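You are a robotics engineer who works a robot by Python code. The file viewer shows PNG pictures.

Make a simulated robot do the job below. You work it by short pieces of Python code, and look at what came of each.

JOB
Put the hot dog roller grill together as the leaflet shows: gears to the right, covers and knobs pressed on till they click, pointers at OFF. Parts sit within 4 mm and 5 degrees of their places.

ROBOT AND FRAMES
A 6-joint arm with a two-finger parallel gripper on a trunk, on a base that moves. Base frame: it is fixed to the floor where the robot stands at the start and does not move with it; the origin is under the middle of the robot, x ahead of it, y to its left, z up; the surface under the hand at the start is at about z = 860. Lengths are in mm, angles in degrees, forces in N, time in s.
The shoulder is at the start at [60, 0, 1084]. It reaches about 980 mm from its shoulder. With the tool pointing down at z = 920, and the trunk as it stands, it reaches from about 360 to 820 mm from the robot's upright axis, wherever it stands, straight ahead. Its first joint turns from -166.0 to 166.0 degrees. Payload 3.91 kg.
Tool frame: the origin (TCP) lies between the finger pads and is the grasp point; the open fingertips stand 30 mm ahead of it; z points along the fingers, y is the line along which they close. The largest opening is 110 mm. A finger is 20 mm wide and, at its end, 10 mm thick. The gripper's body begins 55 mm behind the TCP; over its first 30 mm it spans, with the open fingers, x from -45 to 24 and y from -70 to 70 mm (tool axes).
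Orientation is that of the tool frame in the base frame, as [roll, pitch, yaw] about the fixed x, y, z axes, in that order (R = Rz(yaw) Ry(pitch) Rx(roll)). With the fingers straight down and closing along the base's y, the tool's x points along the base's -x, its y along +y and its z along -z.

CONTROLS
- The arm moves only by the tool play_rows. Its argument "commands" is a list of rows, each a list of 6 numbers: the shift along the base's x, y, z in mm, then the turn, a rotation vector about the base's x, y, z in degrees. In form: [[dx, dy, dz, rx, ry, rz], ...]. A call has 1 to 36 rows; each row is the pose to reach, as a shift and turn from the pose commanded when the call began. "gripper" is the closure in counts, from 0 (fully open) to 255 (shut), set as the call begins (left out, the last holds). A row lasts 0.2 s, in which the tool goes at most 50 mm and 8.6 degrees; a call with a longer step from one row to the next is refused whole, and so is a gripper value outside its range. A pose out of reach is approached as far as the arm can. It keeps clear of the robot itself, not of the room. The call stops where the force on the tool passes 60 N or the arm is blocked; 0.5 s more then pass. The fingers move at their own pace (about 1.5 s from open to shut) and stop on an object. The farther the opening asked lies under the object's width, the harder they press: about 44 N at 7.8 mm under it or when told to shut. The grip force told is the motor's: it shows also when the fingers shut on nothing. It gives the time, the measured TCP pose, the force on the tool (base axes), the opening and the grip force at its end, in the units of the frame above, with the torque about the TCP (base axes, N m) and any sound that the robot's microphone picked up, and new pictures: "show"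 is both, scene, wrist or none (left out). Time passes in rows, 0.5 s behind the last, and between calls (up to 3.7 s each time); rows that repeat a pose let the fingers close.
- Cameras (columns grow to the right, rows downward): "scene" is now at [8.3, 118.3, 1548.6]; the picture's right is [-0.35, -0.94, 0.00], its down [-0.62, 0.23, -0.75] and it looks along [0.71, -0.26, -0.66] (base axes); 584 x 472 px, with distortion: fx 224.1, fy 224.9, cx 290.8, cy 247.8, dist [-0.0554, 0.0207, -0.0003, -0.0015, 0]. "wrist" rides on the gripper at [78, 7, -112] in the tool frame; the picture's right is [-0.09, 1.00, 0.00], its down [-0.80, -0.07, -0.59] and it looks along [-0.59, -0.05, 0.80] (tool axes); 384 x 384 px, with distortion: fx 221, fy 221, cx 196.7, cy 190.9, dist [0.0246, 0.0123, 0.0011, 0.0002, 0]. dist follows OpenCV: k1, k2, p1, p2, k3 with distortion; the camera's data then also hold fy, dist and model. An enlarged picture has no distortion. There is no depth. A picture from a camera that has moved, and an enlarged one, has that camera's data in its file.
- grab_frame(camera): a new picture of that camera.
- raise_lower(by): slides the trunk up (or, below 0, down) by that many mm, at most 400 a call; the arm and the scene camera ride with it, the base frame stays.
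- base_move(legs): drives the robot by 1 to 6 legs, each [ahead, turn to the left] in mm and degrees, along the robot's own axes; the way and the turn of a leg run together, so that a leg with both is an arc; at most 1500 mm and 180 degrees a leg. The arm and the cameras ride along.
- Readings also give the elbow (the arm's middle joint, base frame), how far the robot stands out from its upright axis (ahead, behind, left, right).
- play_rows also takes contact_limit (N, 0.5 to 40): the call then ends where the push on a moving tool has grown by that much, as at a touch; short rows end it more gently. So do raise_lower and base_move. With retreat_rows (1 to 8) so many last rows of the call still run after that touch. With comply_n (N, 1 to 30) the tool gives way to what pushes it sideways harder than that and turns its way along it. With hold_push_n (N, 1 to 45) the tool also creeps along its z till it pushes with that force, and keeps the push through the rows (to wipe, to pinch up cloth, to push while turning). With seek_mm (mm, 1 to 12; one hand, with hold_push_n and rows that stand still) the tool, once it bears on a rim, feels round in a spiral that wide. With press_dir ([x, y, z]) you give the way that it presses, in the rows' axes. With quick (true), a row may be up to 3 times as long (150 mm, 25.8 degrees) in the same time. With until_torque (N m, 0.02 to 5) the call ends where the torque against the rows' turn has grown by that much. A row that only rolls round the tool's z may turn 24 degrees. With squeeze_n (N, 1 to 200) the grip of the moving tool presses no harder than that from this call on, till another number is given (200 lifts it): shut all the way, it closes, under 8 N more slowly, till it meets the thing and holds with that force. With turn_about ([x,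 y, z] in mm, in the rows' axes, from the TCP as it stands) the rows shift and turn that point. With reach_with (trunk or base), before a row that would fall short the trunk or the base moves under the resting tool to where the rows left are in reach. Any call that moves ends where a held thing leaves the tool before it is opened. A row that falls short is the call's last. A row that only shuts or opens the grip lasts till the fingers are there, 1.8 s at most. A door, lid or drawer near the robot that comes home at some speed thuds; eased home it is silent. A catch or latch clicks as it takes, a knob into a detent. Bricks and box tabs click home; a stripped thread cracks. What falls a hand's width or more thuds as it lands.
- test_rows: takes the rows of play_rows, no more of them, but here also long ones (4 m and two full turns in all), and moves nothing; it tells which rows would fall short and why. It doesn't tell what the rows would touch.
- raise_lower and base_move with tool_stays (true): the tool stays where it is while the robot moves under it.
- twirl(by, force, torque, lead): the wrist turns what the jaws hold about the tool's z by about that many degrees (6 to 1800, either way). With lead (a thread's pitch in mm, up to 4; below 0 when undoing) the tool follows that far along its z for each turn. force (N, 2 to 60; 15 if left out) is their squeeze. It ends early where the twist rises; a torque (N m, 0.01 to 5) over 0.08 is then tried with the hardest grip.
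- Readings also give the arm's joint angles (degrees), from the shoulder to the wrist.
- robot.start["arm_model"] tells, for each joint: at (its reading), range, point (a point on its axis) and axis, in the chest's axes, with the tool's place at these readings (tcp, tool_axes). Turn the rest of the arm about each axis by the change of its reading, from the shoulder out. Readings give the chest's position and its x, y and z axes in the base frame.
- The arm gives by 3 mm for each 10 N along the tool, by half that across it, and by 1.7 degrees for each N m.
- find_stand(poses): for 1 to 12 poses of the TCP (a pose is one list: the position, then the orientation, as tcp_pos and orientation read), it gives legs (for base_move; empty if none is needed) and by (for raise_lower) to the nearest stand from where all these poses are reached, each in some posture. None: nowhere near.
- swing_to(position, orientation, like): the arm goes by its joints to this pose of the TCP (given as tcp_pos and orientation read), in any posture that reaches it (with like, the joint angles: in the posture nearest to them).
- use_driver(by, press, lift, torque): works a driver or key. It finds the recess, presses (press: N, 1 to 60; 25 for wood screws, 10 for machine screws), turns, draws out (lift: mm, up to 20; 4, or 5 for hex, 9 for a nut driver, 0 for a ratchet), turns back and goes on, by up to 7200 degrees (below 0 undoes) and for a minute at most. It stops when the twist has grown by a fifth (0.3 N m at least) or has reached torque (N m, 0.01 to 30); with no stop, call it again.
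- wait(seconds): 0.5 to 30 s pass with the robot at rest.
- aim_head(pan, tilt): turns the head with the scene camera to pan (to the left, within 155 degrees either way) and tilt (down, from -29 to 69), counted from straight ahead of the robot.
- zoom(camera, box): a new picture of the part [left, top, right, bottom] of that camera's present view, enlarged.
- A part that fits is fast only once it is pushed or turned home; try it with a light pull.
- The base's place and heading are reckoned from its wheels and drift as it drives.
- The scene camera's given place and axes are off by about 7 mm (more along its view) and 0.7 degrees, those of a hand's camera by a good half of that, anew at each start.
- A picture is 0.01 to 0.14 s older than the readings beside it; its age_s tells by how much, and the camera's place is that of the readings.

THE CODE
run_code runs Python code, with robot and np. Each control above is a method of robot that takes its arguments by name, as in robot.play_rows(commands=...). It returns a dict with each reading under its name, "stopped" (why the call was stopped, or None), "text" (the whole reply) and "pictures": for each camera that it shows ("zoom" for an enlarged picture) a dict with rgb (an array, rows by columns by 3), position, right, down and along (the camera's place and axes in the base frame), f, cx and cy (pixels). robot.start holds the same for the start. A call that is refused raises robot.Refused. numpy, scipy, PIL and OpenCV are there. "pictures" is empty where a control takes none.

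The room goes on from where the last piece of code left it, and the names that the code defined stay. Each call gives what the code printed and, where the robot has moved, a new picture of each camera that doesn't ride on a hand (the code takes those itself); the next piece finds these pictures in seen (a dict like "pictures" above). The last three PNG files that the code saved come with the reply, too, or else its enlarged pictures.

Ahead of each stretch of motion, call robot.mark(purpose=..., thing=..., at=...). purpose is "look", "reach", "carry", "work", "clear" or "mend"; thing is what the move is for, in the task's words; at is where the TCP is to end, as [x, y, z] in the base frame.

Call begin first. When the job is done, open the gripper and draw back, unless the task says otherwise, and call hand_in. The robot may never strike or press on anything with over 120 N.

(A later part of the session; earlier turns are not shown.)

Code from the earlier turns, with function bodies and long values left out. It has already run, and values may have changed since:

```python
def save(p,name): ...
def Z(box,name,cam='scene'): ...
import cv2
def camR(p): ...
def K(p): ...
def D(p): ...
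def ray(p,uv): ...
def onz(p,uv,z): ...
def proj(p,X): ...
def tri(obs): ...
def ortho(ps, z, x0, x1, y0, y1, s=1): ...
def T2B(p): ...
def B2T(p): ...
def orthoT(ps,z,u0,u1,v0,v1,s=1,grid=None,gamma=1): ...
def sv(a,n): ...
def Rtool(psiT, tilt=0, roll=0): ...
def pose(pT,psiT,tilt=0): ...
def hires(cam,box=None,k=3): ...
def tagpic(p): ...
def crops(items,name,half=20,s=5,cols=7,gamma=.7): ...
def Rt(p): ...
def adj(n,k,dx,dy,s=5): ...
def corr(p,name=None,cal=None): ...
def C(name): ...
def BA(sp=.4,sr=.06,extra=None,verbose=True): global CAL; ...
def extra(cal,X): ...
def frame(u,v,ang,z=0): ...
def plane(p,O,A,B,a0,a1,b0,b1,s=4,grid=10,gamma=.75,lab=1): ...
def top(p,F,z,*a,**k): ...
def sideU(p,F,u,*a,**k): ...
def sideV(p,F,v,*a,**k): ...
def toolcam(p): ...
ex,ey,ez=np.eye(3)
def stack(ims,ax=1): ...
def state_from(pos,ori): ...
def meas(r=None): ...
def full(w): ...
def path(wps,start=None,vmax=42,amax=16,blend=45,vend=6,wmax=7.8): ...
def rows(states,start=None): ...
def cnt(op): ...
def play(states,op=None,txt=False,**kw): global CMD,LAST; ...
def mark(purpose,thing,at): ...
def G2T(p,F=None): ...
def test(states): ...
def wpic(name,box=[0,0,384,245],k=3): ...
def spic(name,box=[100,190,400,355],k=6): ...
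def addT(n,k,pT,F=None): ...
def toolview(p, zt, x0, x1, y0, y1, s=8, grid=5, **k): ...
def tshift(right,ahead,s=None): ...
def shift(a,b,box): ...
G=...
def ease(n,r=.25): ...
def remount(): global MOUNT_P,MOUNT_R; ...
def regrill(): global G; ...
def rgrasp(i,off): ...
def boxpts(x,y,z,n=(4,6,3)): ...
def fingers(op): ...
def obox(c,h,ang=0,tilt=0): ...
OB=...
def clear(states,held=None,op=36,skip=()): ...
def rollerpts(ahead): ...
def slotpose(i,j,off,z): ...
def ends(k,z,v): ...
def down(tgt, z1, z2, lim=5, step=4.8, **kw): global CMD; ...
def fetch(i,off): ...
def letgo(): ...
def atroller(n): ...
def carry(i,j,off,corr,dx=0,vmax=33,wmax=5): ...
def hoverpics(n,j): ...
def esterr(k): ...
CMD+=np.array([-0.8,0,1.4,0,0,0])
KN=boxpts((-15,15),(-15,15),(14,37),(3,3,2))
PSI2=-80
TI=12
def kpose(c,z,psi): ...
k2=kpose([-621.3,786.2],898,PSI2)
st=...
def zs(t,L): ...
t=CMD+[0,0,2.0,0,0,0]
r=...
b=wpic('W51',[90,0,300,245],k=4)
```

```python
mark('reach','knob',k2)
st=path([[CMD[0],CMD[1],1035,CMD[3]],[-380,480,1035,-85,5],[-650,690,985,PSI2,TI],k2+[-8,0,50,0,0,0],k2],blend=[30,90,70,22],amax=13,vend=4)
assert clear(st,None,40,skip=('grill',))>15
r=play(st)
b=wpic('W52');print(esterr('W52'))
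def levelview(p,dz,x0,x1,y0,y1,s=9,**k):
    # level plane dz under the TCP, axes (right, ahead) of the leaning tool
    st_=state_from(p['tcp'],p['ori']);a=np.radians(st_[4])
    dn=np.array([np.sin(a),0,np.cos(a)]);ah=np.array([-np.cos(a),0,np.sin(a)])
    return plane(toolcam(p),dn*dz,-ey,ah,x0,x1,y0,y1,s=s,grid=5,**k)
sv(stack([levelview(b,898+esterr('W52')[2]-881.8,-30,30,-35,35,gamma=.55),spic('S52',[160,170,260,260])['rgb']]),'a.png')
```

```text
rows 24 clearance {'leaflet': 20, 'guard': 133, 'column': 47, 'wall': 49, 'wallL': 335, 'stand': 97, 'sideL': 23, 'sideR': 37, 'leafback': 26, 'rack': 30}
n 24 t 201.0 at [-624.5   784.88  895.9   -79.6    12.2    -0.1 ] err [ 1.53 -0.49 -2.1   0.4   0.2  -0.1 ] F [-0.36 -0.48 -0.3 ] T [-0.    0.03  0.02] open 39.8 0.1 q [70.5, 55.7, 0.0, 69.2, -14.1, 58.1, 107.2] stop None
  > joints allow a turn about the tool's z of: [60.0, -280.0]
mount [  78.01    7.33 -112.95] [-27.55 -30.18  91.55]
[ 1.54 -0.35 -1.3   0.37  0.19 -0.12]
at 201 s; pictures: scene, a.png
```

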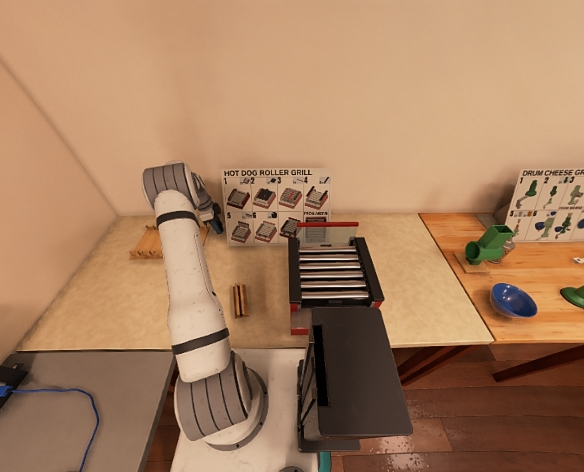

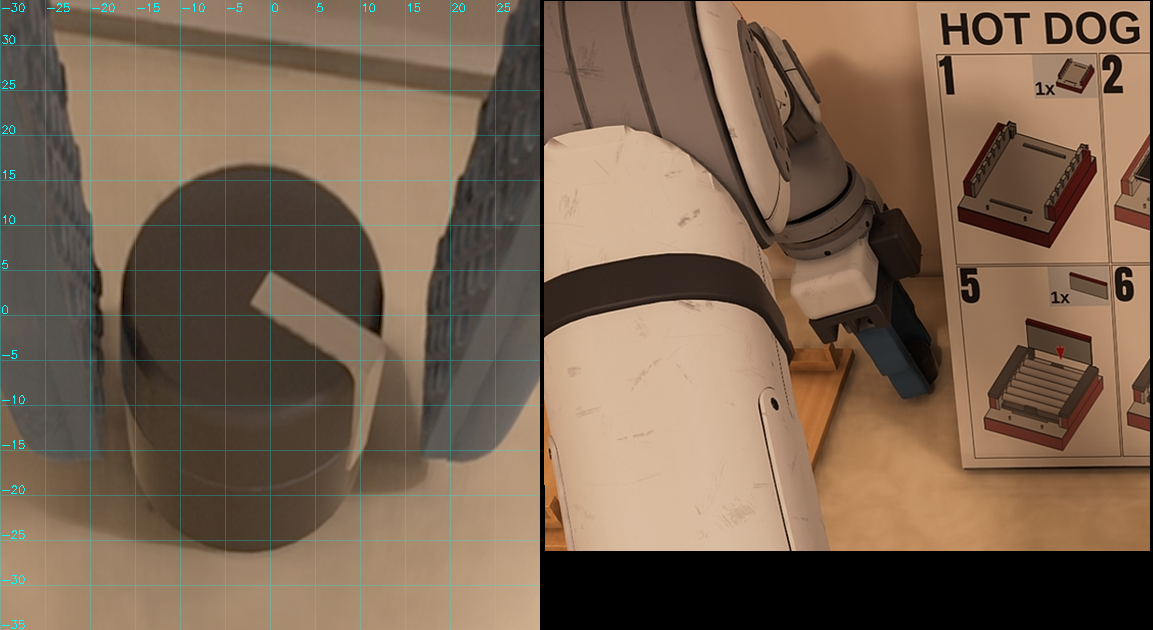

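```python
t=CMD+tshift(-1.4,0)
r=play([t,t,t],op=0);assert 27<r['opening']<32
b=wpic('W53',[110,60,290,245],k=5);e=esterr('W53');print(e)
dz=898+e[2]-882.0
im=levelview(b,dz,-25,25,-30,25,s=16,gamma=.55);sv(im,'a.png')
def pointer(p,dz):
    st_=state_from(p['tcp'],p['ori']);a=np.radians(st_[4]);dn=np.array([np.sin(a),0,np.cos(a)]);ah=np.array([-np.cos(a),0,np.sin(a)])
    im=plane(toolcam(p),dn*dz,-ey,ah,-10,20,-15,15,s=20,grid=None,gamma=1).astype(float).sum(2)
    pts=[]
    for x in np.arange(3,12,.25):
        col=im[:,int((x+10)*20)];rr=np.arange(int((15-7.5)*20),int((15+4)*20));g=np.gradient(cv2.GaussianBlur(col[:,None],(1,7),0)[:,0]);i=rr[np.argmax(g[rr])]
        pts.append((x,15-i/20))
    pts=np.array(pts);m=np.polyfit(pts[:,0],pts[:,1],1);return np.degrees(np.arctan(m[0])),np.std(pts[:,1]-np.polyval(m,pts[:,0]))
print(dz,pointer(b,dz))
```

```text
n 3 t 201.6 at [-625.26  786.7   898.1   -79.6    12.2    -0.1 ] err [ 1.01 -0.04  0.1   0.4   0.2  -0.1 ] F [ 0.06 -0.42  0.4 ] T [0.01 0.01 0.02] open 30.3 43.7 q [70.6, 55.9, 0.0, 68.8, -14.1, 58.3, 107.1] stop None
  > mean force: [-0.11, 0.19, 1.08]
  > joints allow a turn about the tool's z of: [60.0, -280.0]
mount [  77.9     6.39 -111.29] [-27.53 -30.21  91.61]
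[ 1.34 -0.39  0.09  0.34  0.19 -0.12]
16.088333962213596 (np.float64(-30.715871246863472), np.float64(0.01902188398044219))
at 202 s; pictures: scene, a.png
```

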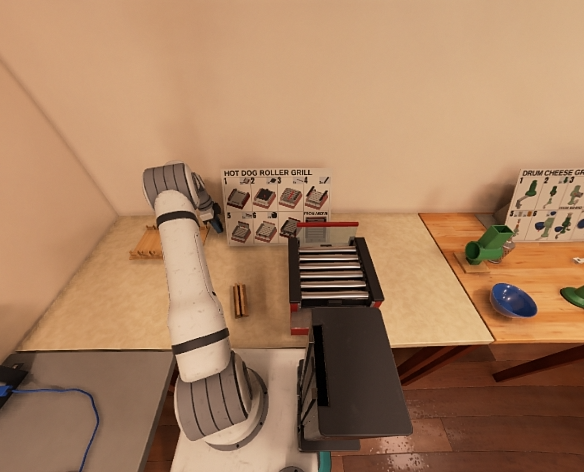

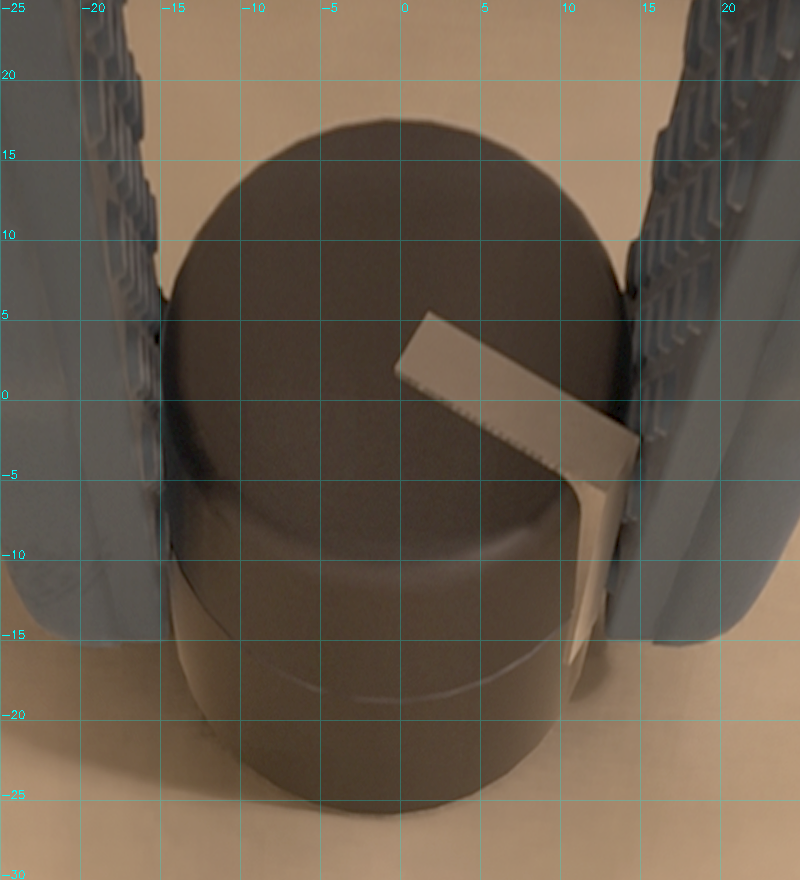

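```python
PS=-147.9-0.35
h=np.array([-230.0,349.3,979,PS,TI,0]);h=h+tshift(0,-3.4,h)
mark('carry','knob',[h[0],h[1],958])
OB['knobR']=obox([-120,352,931],[15,15,12])
st=path([CMD+[-6,0,50,0,0,0],[-635,690,1000,-88,TI],[-420,500,1038,-120,TI],h+[-8,6,58,1,0,0],h],vmax=38,amax=11,wmax=6.5,blend=[22,60,80,38])
assert clear(st,KN,30)>6;test(st)
r=play(st)
b=wpic('W54',k=4);e=esterr('W54');print(e,pointer(b,16.1));save(b,'a.png')
sv(stack([levelview(b,16.1,-25,25,-30,25,s=10,gamma=.55),levelview(b,979+e[2]-919.1,-60,60,-70,45,s=8,gamma=.7)]),'b.png')
```

```text
rows 23 clearance {'leaflet': 20, 'guard': 146, 'grill': 17, 'column': 48, 'wall': 48, 'wallL': 345, 'stand': 102, 'sideL': 16, 'sideR': 120, 'leafback': 27, 'rack': 28, 'knobR': 68}
every row is in reach
n 23 t 206.7 at [-233.2   351.53  979.9  -147.8    12.2     0.1 ] err [-1.41 -0.66  0.9   0.45  0.2   0.1 ] F [0.44 0.42 0.9 ] T [ 0.02 -0.    0.04] open 30.3 44.1 q [126.7, 6.7, 0.0, 142.2, -19.1, 37.0, 127.2] stop None
  > joints allow a turn about the tool's z of: [40.0, -300.0]
mount [  79.88    7.33 -110.57] [-27.57 -30.08  91.39]
[-1.53  0.04  0.3   0.52  0.17  0.07] (np.float64(-30.846496823214675), np.float64(0.0237731024162545))
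at 207 s; pictures: scene, a.png, b.png
```

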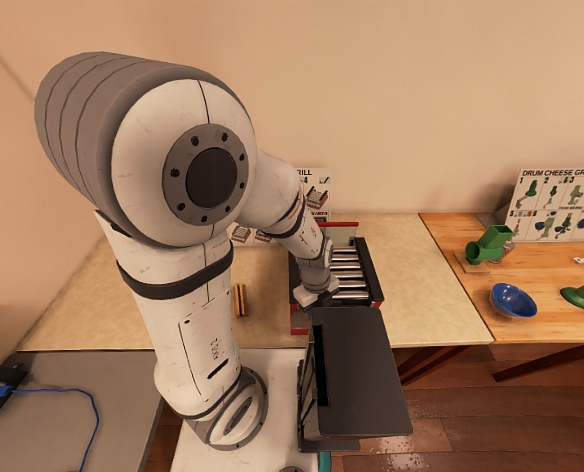

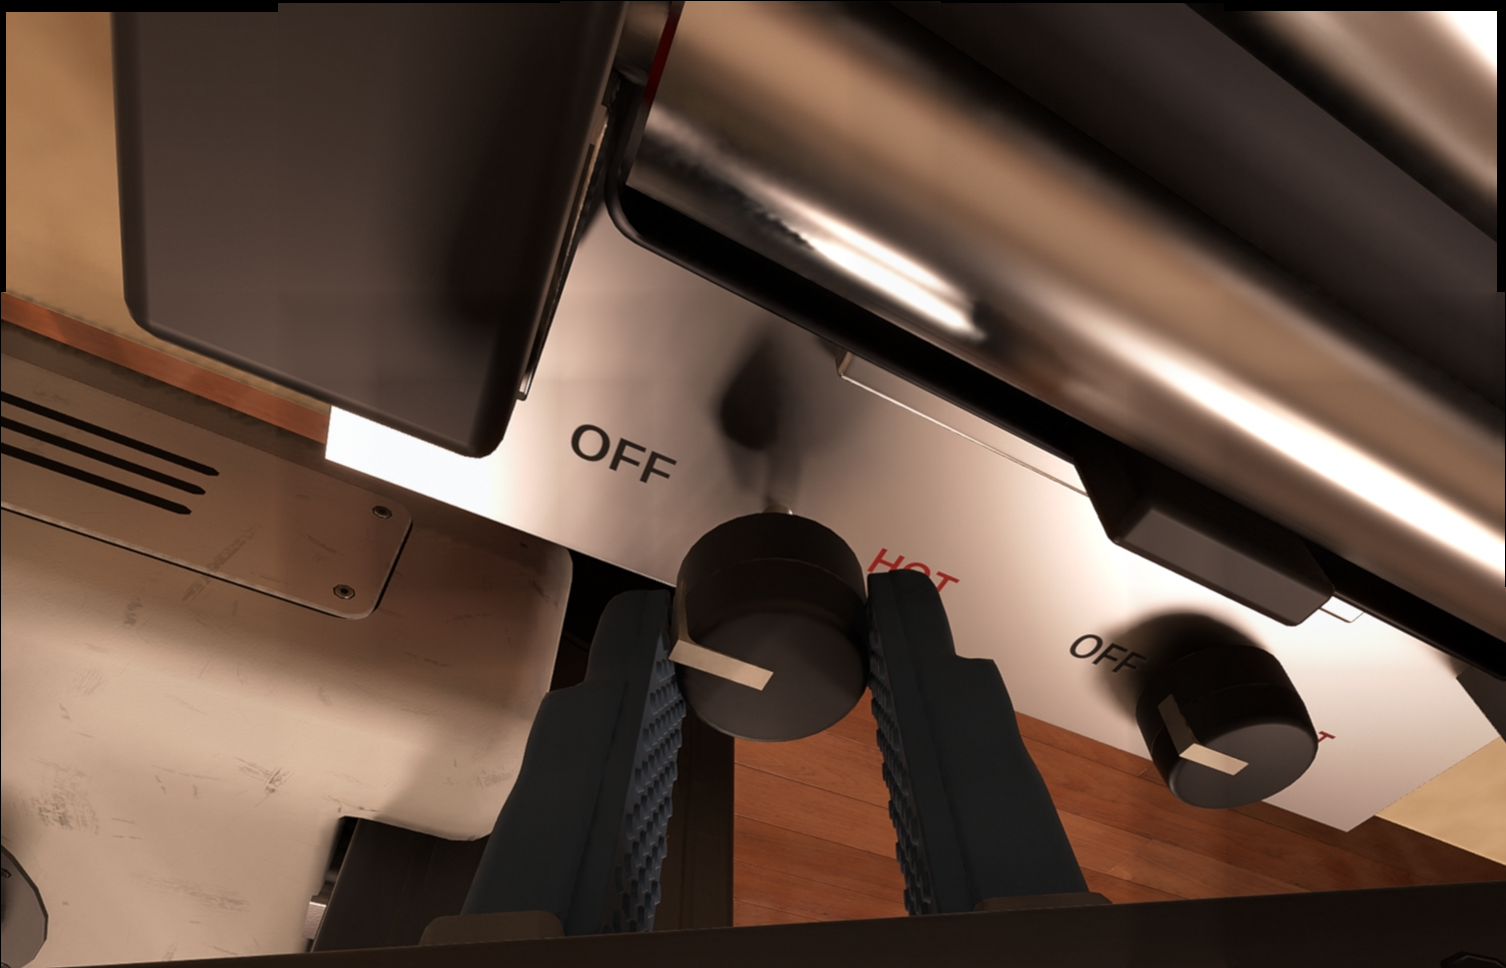

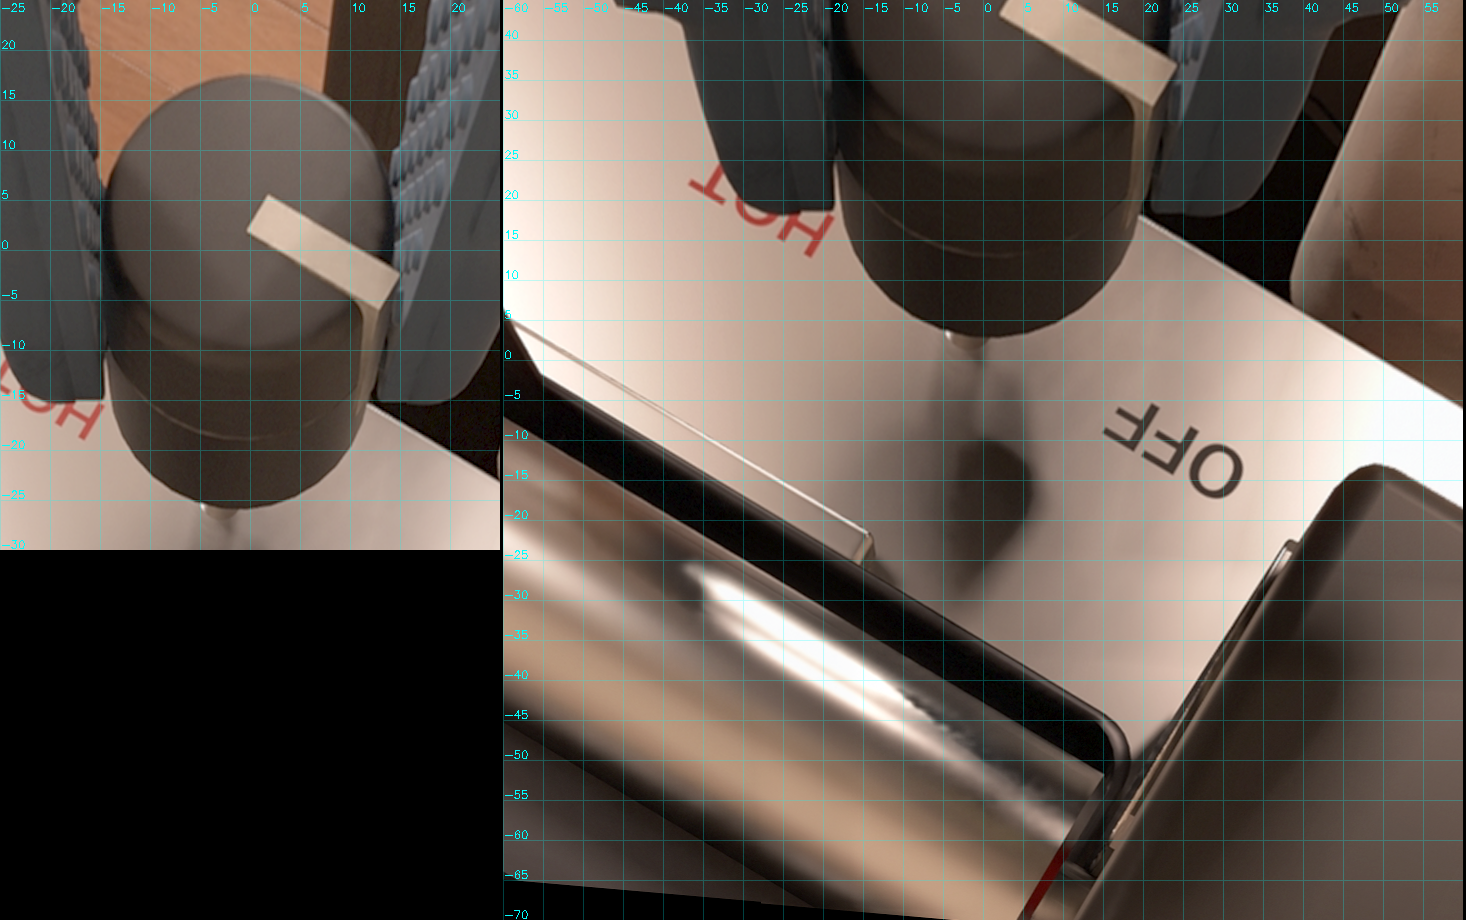

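```python
t=CMD+tshift(-1.6,0.5)
r=play(zs(t,(975.5,972,969.5,967.5,965.5,963.5,961.5,959.5,958,956.7,955.7)),contact_limit=15)
b=wpic('W55',[90,0,384,245],k=4);e=esterr('W55');print(e,pointer(b,16.1))
sv(stack([levelview(b,16.1,-25,25,-30,25,s=10,gamma=.55),levelview(b,CMD[2]+e[2]-919.1,-50,50,-40,45,s=8,gamma=.7)]),'b.png')
```

```text
n 11 t 209.1 at [-231.34  352.01  957.5  -147.7    12.2    -0.2 ] err [-1.18 -0.6   1.8   0.55  0.2  -0.2 ] F [-3.32  0.25  8.1 ] T [-0.03  0.11 -0.04] open 30.3 44.8 q [127.0, 10.4, 0.0, 142.7, -20.9, 33.2, 129.2] stop None
  > joints allow a turn about the tool's z of: [40.0, -300.0]
  > heard: snap
mount [  78.4     7.37 -113.15] [-27.57 -30.01  91.58]
[-1.07 -0.24  2.56  0.53  0.14 -0.17] (np.float64(-30.89430397944211), np.float64(0.02540228786171763))
at 209 s; pictures: scene, b.png
```

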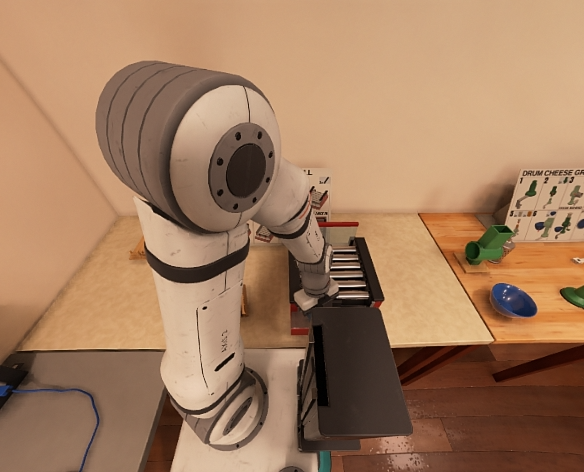

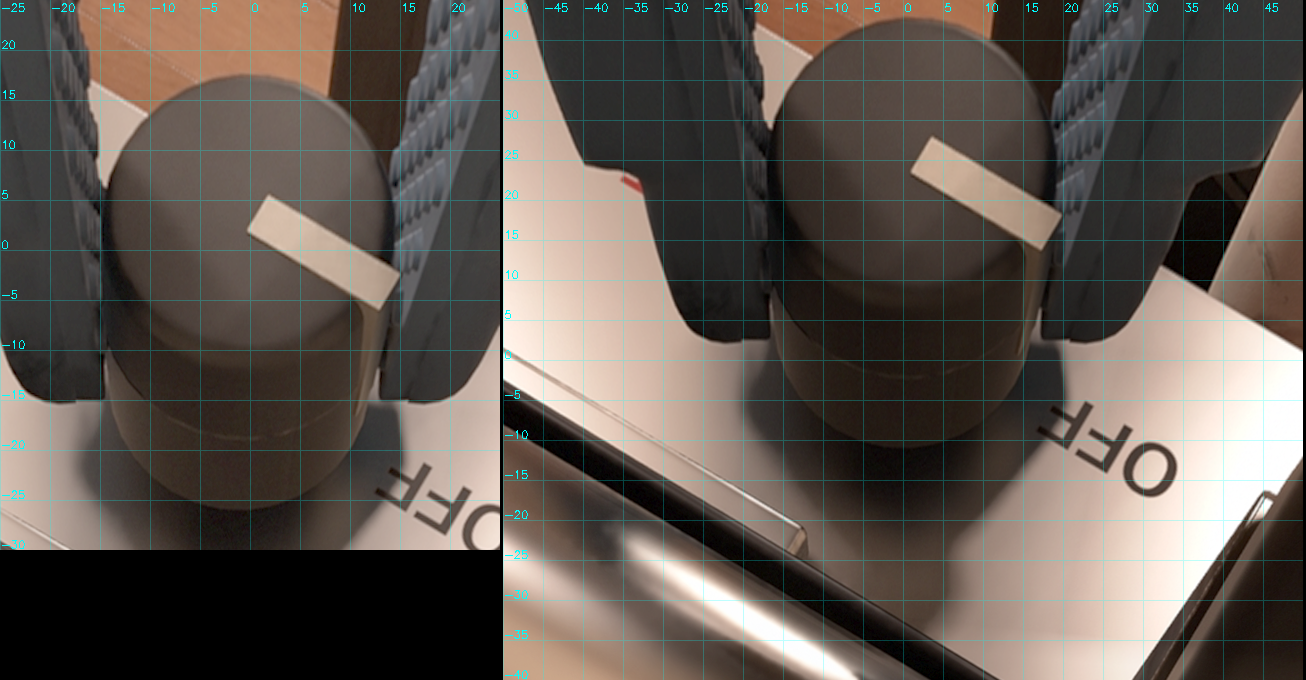

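```python
mark('work','knob',CMD)
t=CMD+[-0.4,0,3.1,0,0,0]
r=play([t,t,t])
fz=r['mean force'][2] if 'mean force' in r else r['ft_force'][2]
if 'pop' not in r['text'] and fz<-1.3:
    end=np.array([-340,480,1140,-125,8,0.])
    mark('clear','knob',end)
    r=play([CMD+[0,0,-0.5,0,0,0]],op=44)
    if 'pop' not in r['text']:
        st=path([CMD+[0,0,90,0,0,0],end],blend=[40])
        assert clear(st,None,44,skip=('grill',))>15
        r=play(st)
        save(wpic('W56',k=4),'a.png');save(spic('S56',[100,150,400,350]),'b.png')
```

```text
n 3 t 209.8 at [-231.4   351.93  957.5  -147.7    12.2    -0.2 ] err [-0.84 -0.68 -1.3   0.55  0.2  -0.2 ] F [-3.38  0.67  1.7 ] T [-0.03  0.11 -0.03] open 30.3 44.6 q [127.0, 10.3, 0.0, 142.7, -20.9, 33.2, 129.2] stop None
  > mean force: [2.45, 1.4, 0.78]
  > joints allow a turn about the tool's z of: [40.0, -300.0]
at 210 s; pictures: scene
```

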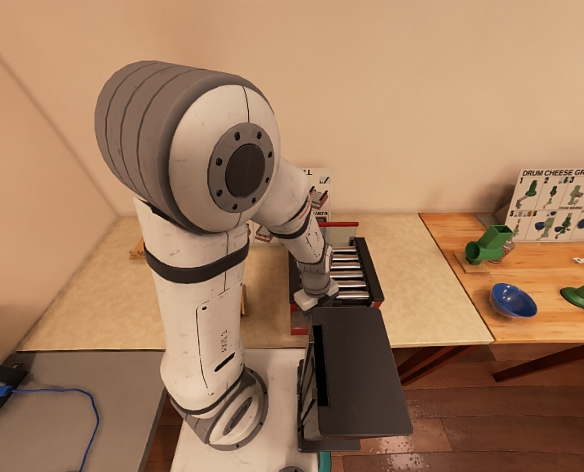

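```python
t=CMD+[-0.2,0,1.0,0,0,0]
r=play([t,t,t])
fz=r['mean force'][2];print(fz)
def finish():
    end=np.array([-340,480,1140,-125,8,0.])
    mark('clear','knob',end)
    r=play([CMD+[0,0,-0.6,0,0,0]],op=44)
    if 'pop' not in r['text']:
        st=path([CMD+[0,0,90,0,0,0],end],blend=[40])
        assert clear(st,None,44,skip=('grill',))>10
        r=play(st)
        save(wpic('W56',k=4),'a.png');save(spic('S56',[100,150,400,350]),'b.png')
if 'pop' not in r['text'] and fz<-1.3: finish()
```

```text
n 3 t 210.5 at [-231.32  351.87  957.5  -147.7    12.2    -0.2 ] err [-0.56 -0.74 -2.3   0.55  0.2  -0.2 ] F [-3.26  0.83 -2.  ] T [-0.01  0.09  0.01] open 30.3 44.3 q [127.0, 10.3, 0.0, 142.8, -20.9, 33.2, 129.2] stop None
  > mean force: [3.18, 1.51, -2.39]
  > joints allow a turn about the tool's z of: [40.0, -300.0]
-2.39
n 1 t 211.3 at [-229.76  353.44  956.9  -148.     12.1    -0.4 ] err [ 1.01  0.83 -2.3   0.25  0.1  -0.4 ] F [0.3 0.4 0.6] T [ 0.   -0.01  0.01] open 44.2 0.0 q [127.1, 10.4, 0.0, 142.6, -20.6, 33.4, 129.0] stop None
  > joints allow a turn about the tool's z of: [40.0, -300.0]
rows 10 clearance {'leaflet': 277, 'guard': 154, 'column': 49, 'wall': 321, 'wallL': 663, 'stand': 193, 'sideL': 31, 'sideR': 112, 'leafback': 252, 'rack': 405, 'knobR': 60}
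n 10 t 213.8 at [-341.39  480.64 1138.9  -124.7     7.8    -0.2 ] err [-1.39  0.64 -1.1   0.3  -0.2  -0.2 ] F [-0.5 -0.5 -1.3] T [-0.03  0.02  0.  ] open 44.2 0.1 q [102.3, -2.4, 0.0, 120.7, -7.9, 65.1, 116.3] stop None
  > joints allow a turn about the tool's z of: [50.0, -280.0]
mount [  77.01    7.29 -112.52] [-27.67 -30.25  91.55]
at 214 s; pictures: scene, a.png, b.png
```

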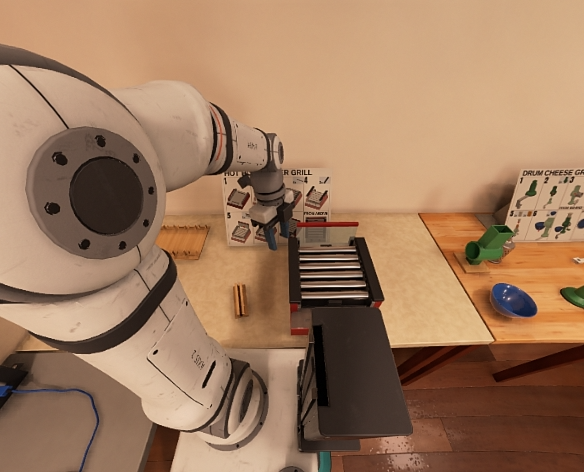

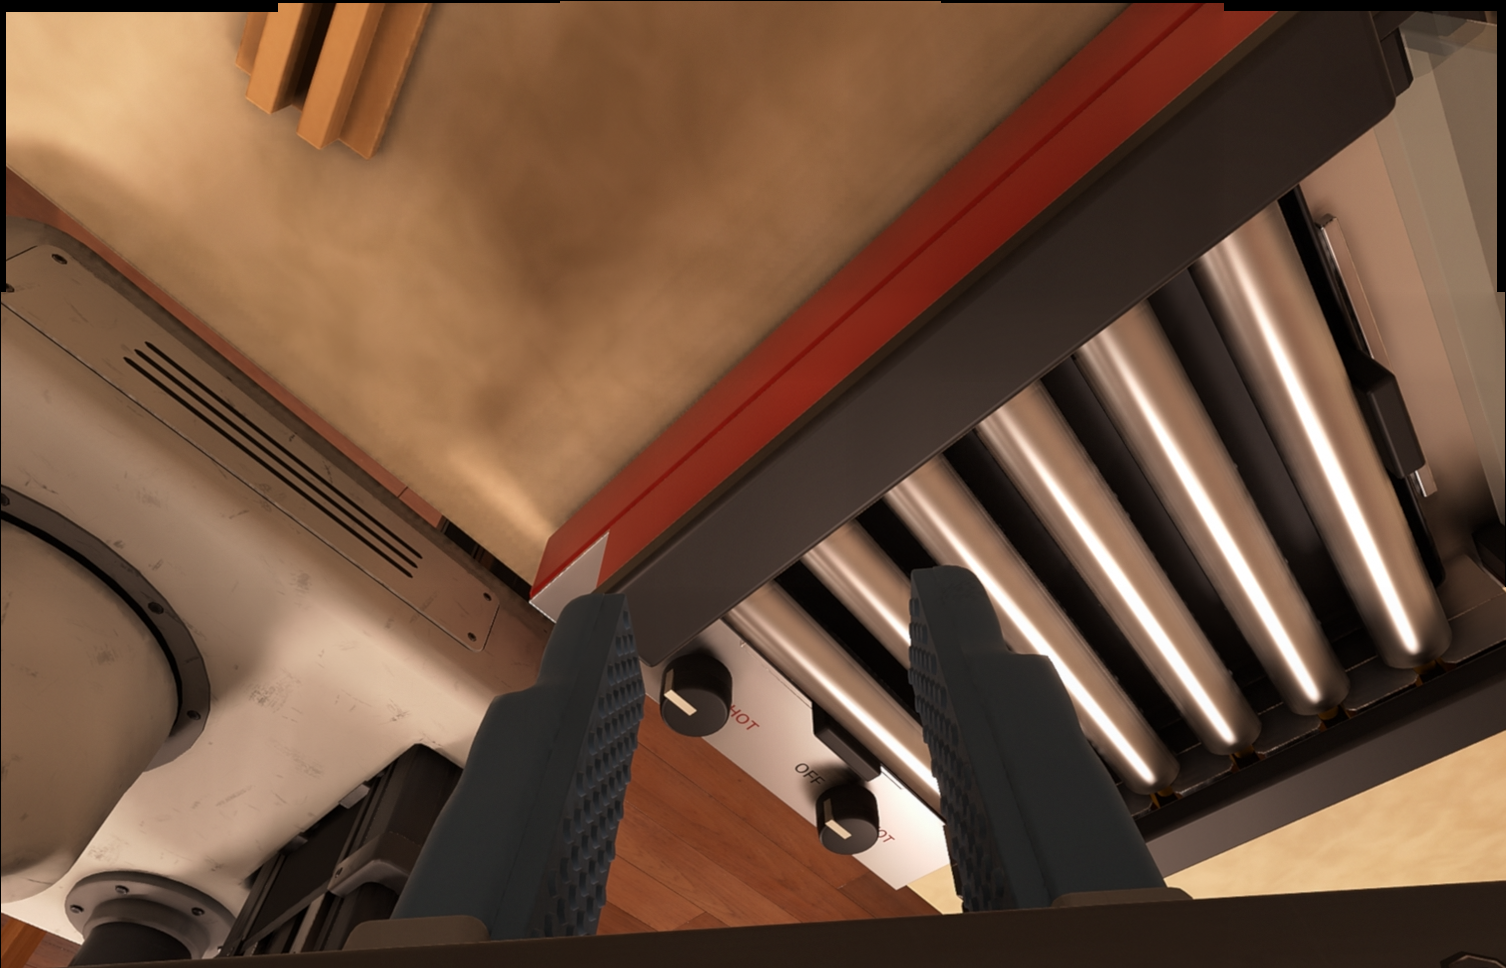

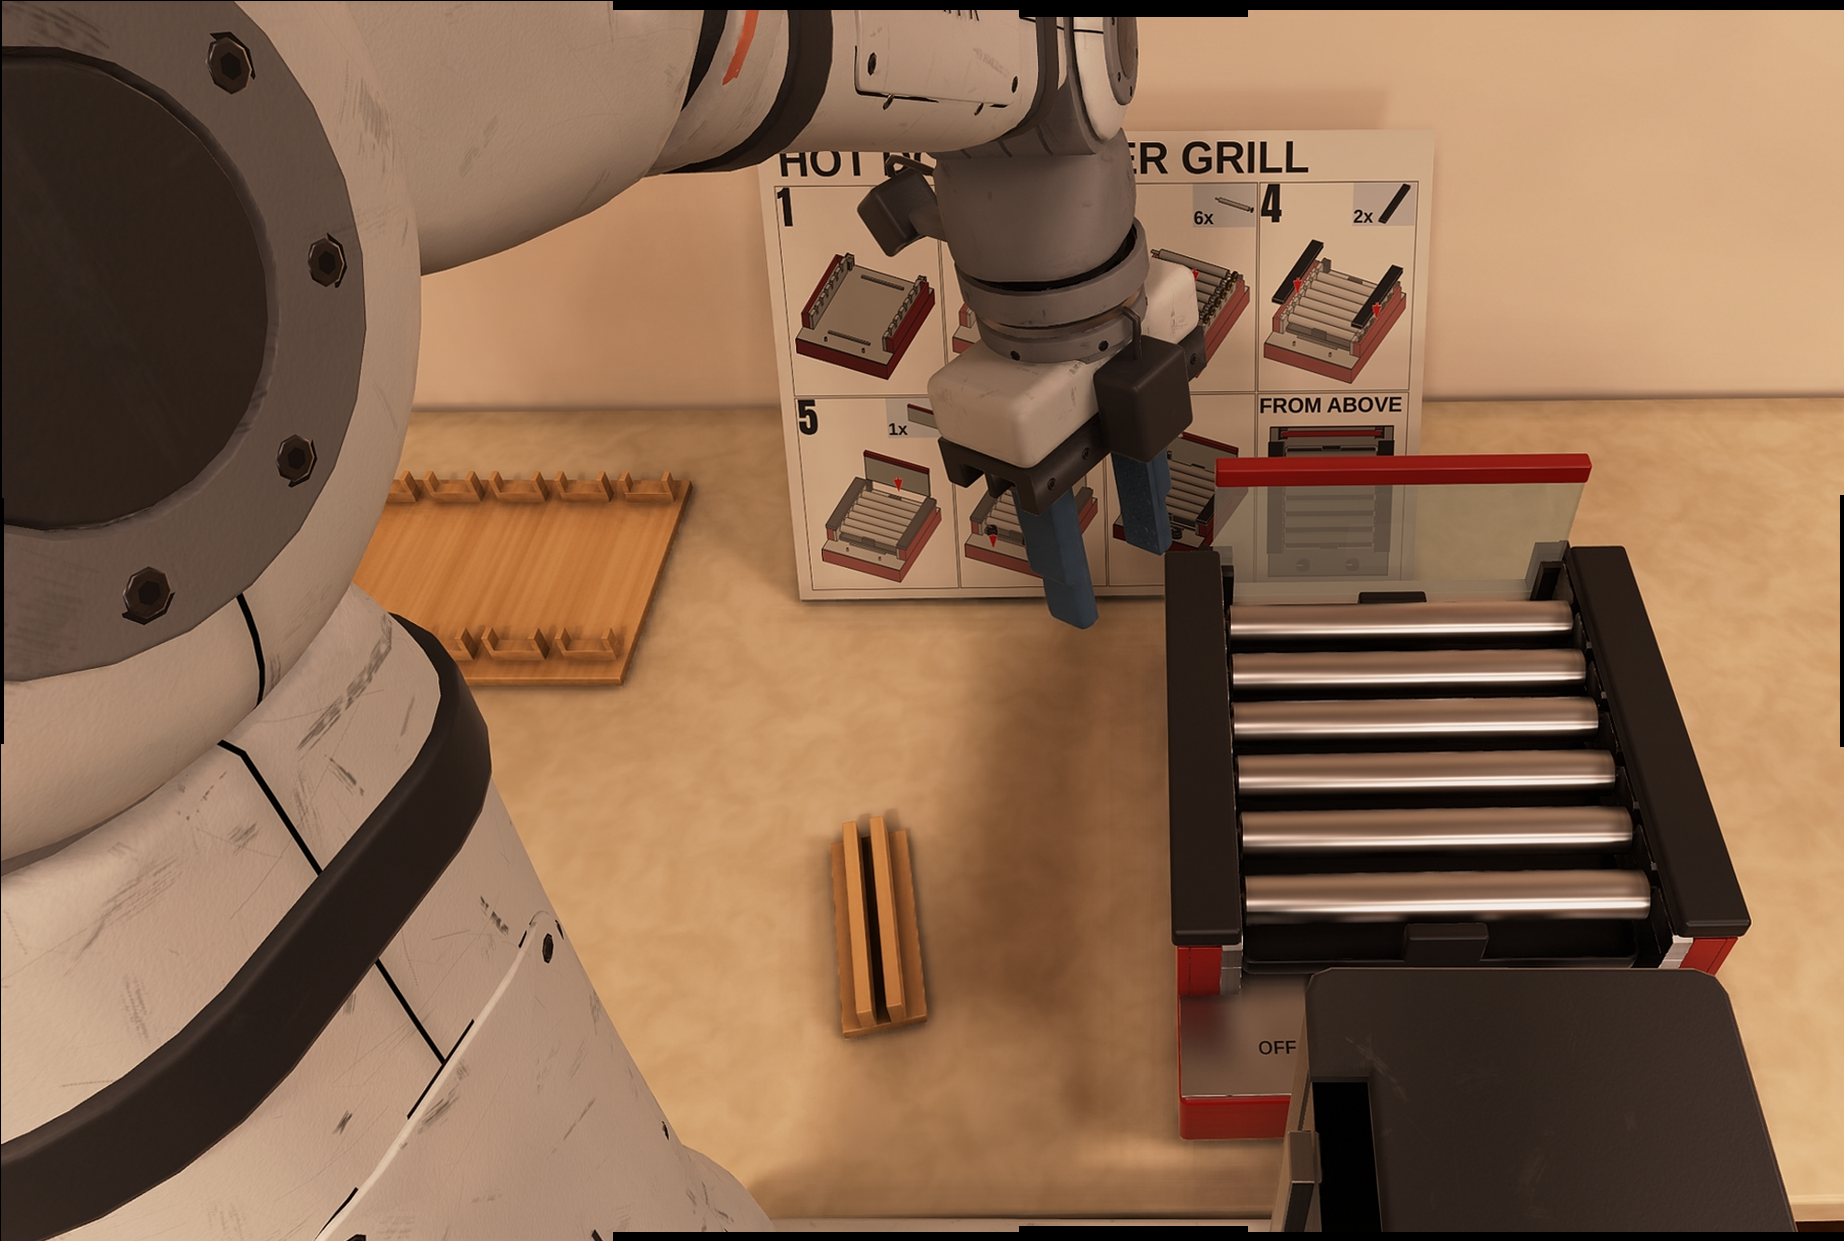

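```python
sv(stack([stack([top(C(k),G,z,a,a+40,122,162,s=9,grid=5) for a in(-120,80)]+[sideV(C(k),G,142,80,120,1005,1045,s=9,grid=5)]) for k,z in(('S47',1032.6),('S56',1031.0))],0),'a.png')
wpic('W57',[150,150,240,230],k=6)
sv(stack([top(C('W57'),G,942.2,-80,80,-175,-130,s=9,grid=5,lab=2,gamma=.6),top(C('W56'),G,919,-110,110,105,165,s=6.5,grid=5,lab=2)],0),'b.png')
sv(top(C('S56'),G,949.8,-145,150,-135,150,s=4,grid=10,lab=1,gamma=.6),'c.png')
```

```text
mount [  77.01    7.29 -112.52] [-27.67 -30.25  91.55]
at 214 s; pictures: a.png, b.png, c.png
```

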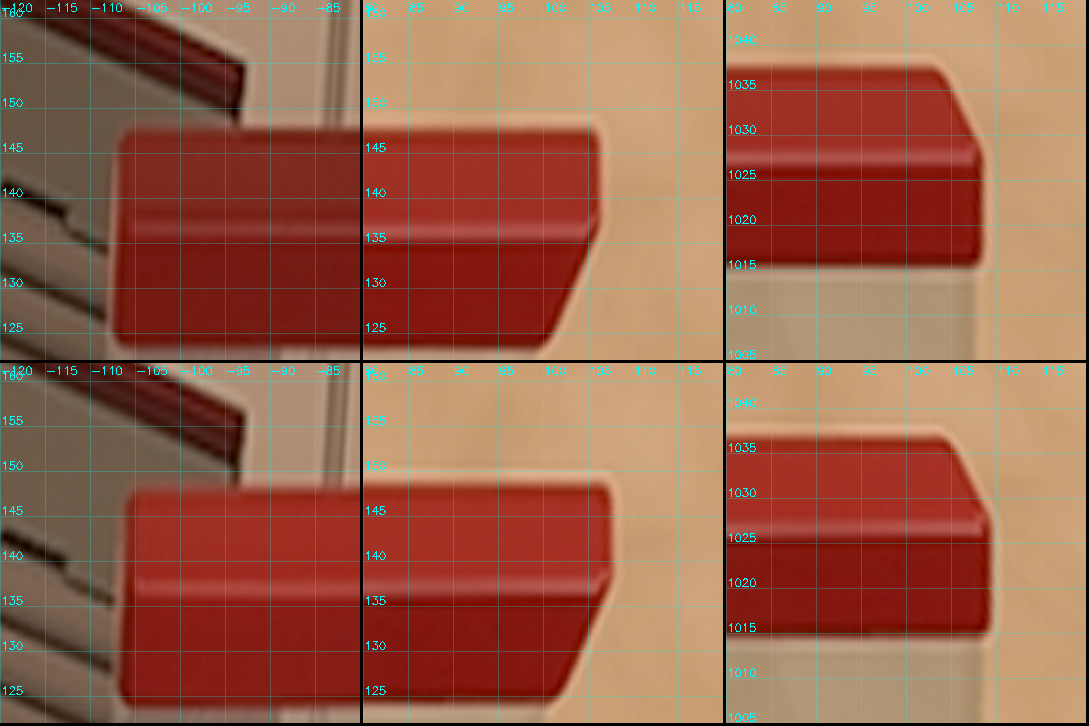

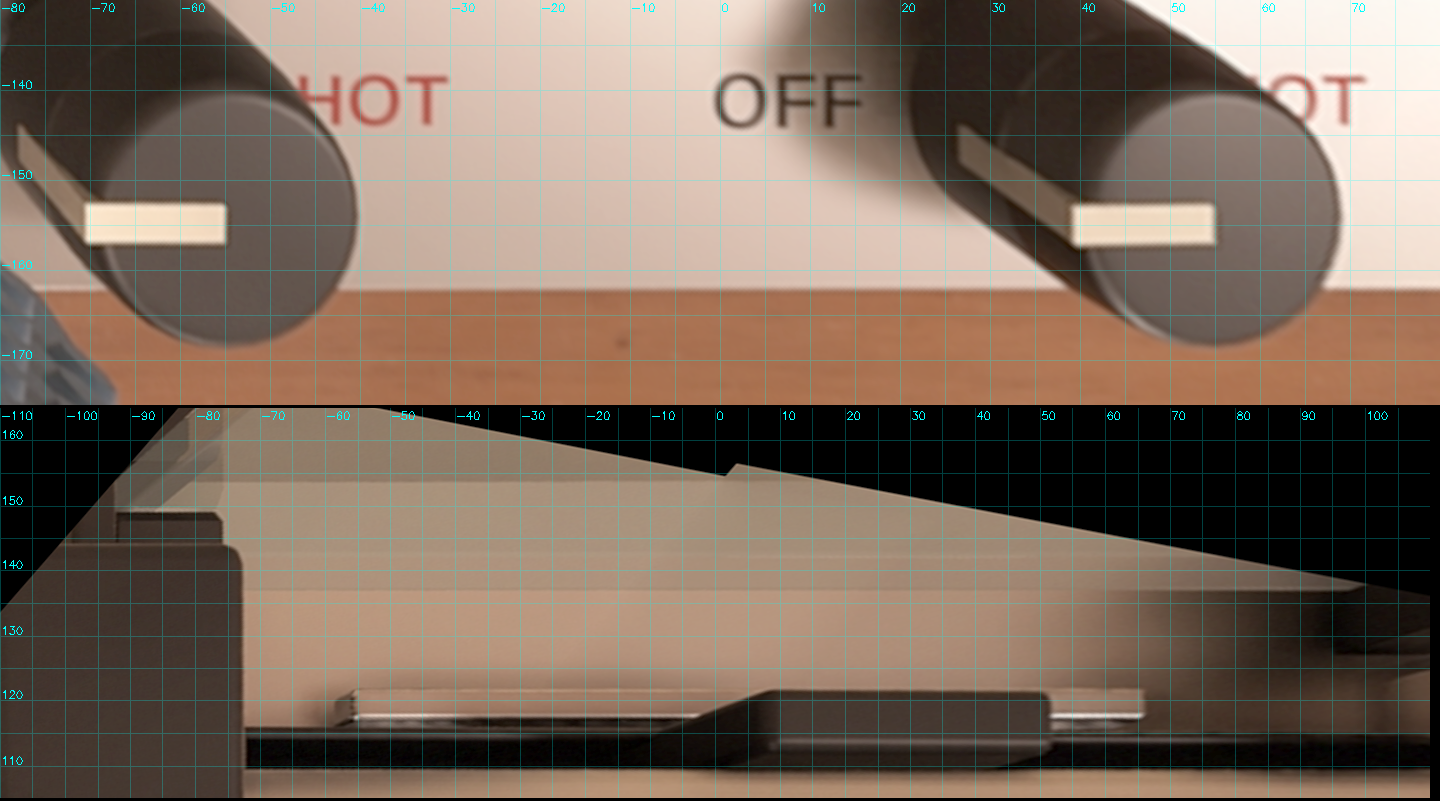

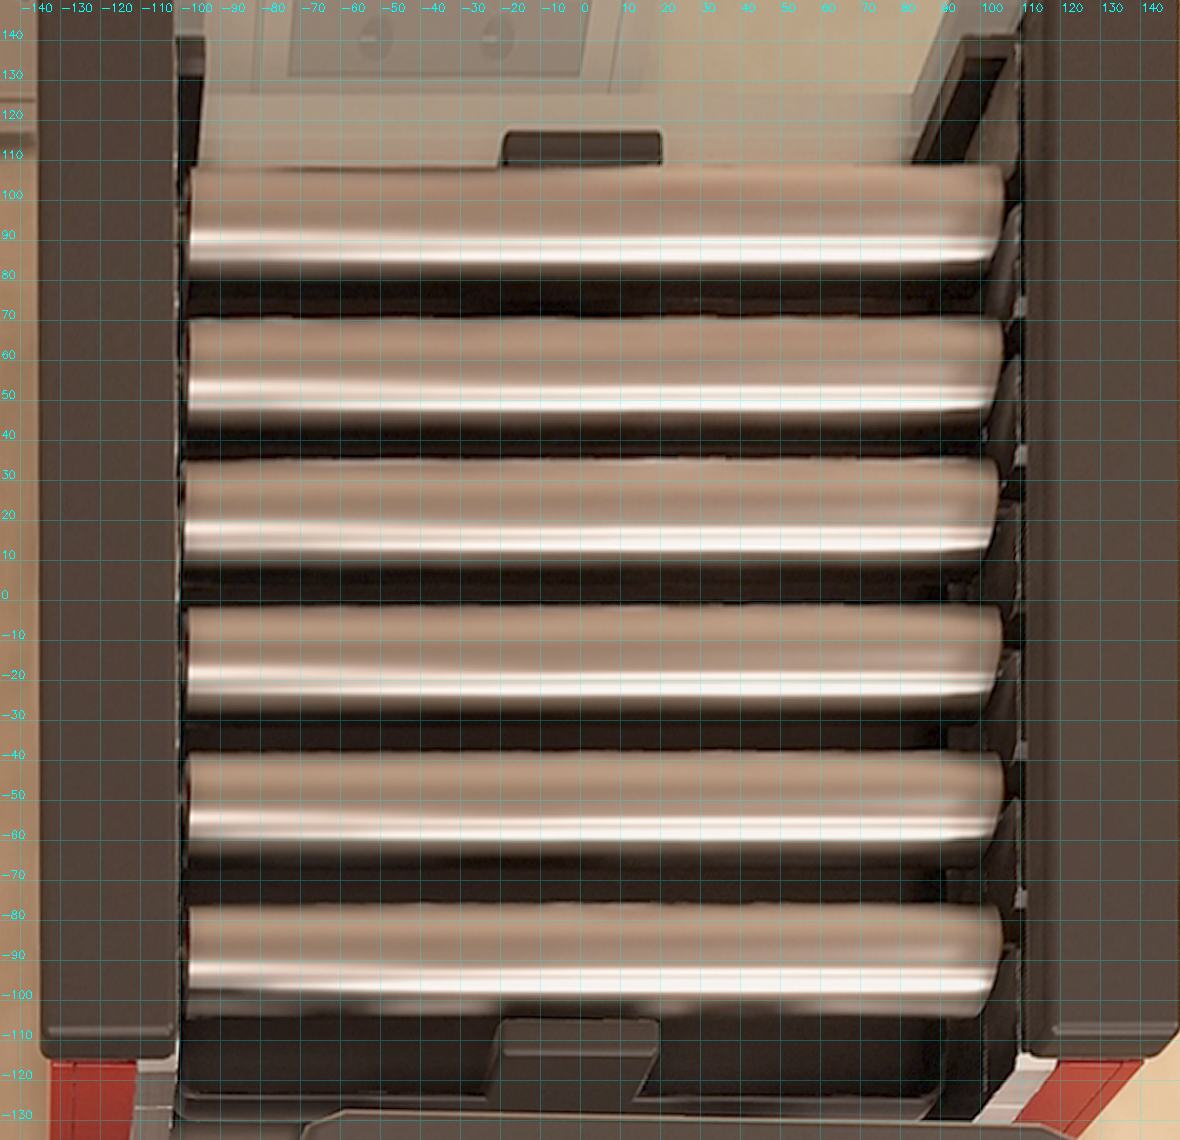

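Request:
hand_in()

```text
Handed in.
```

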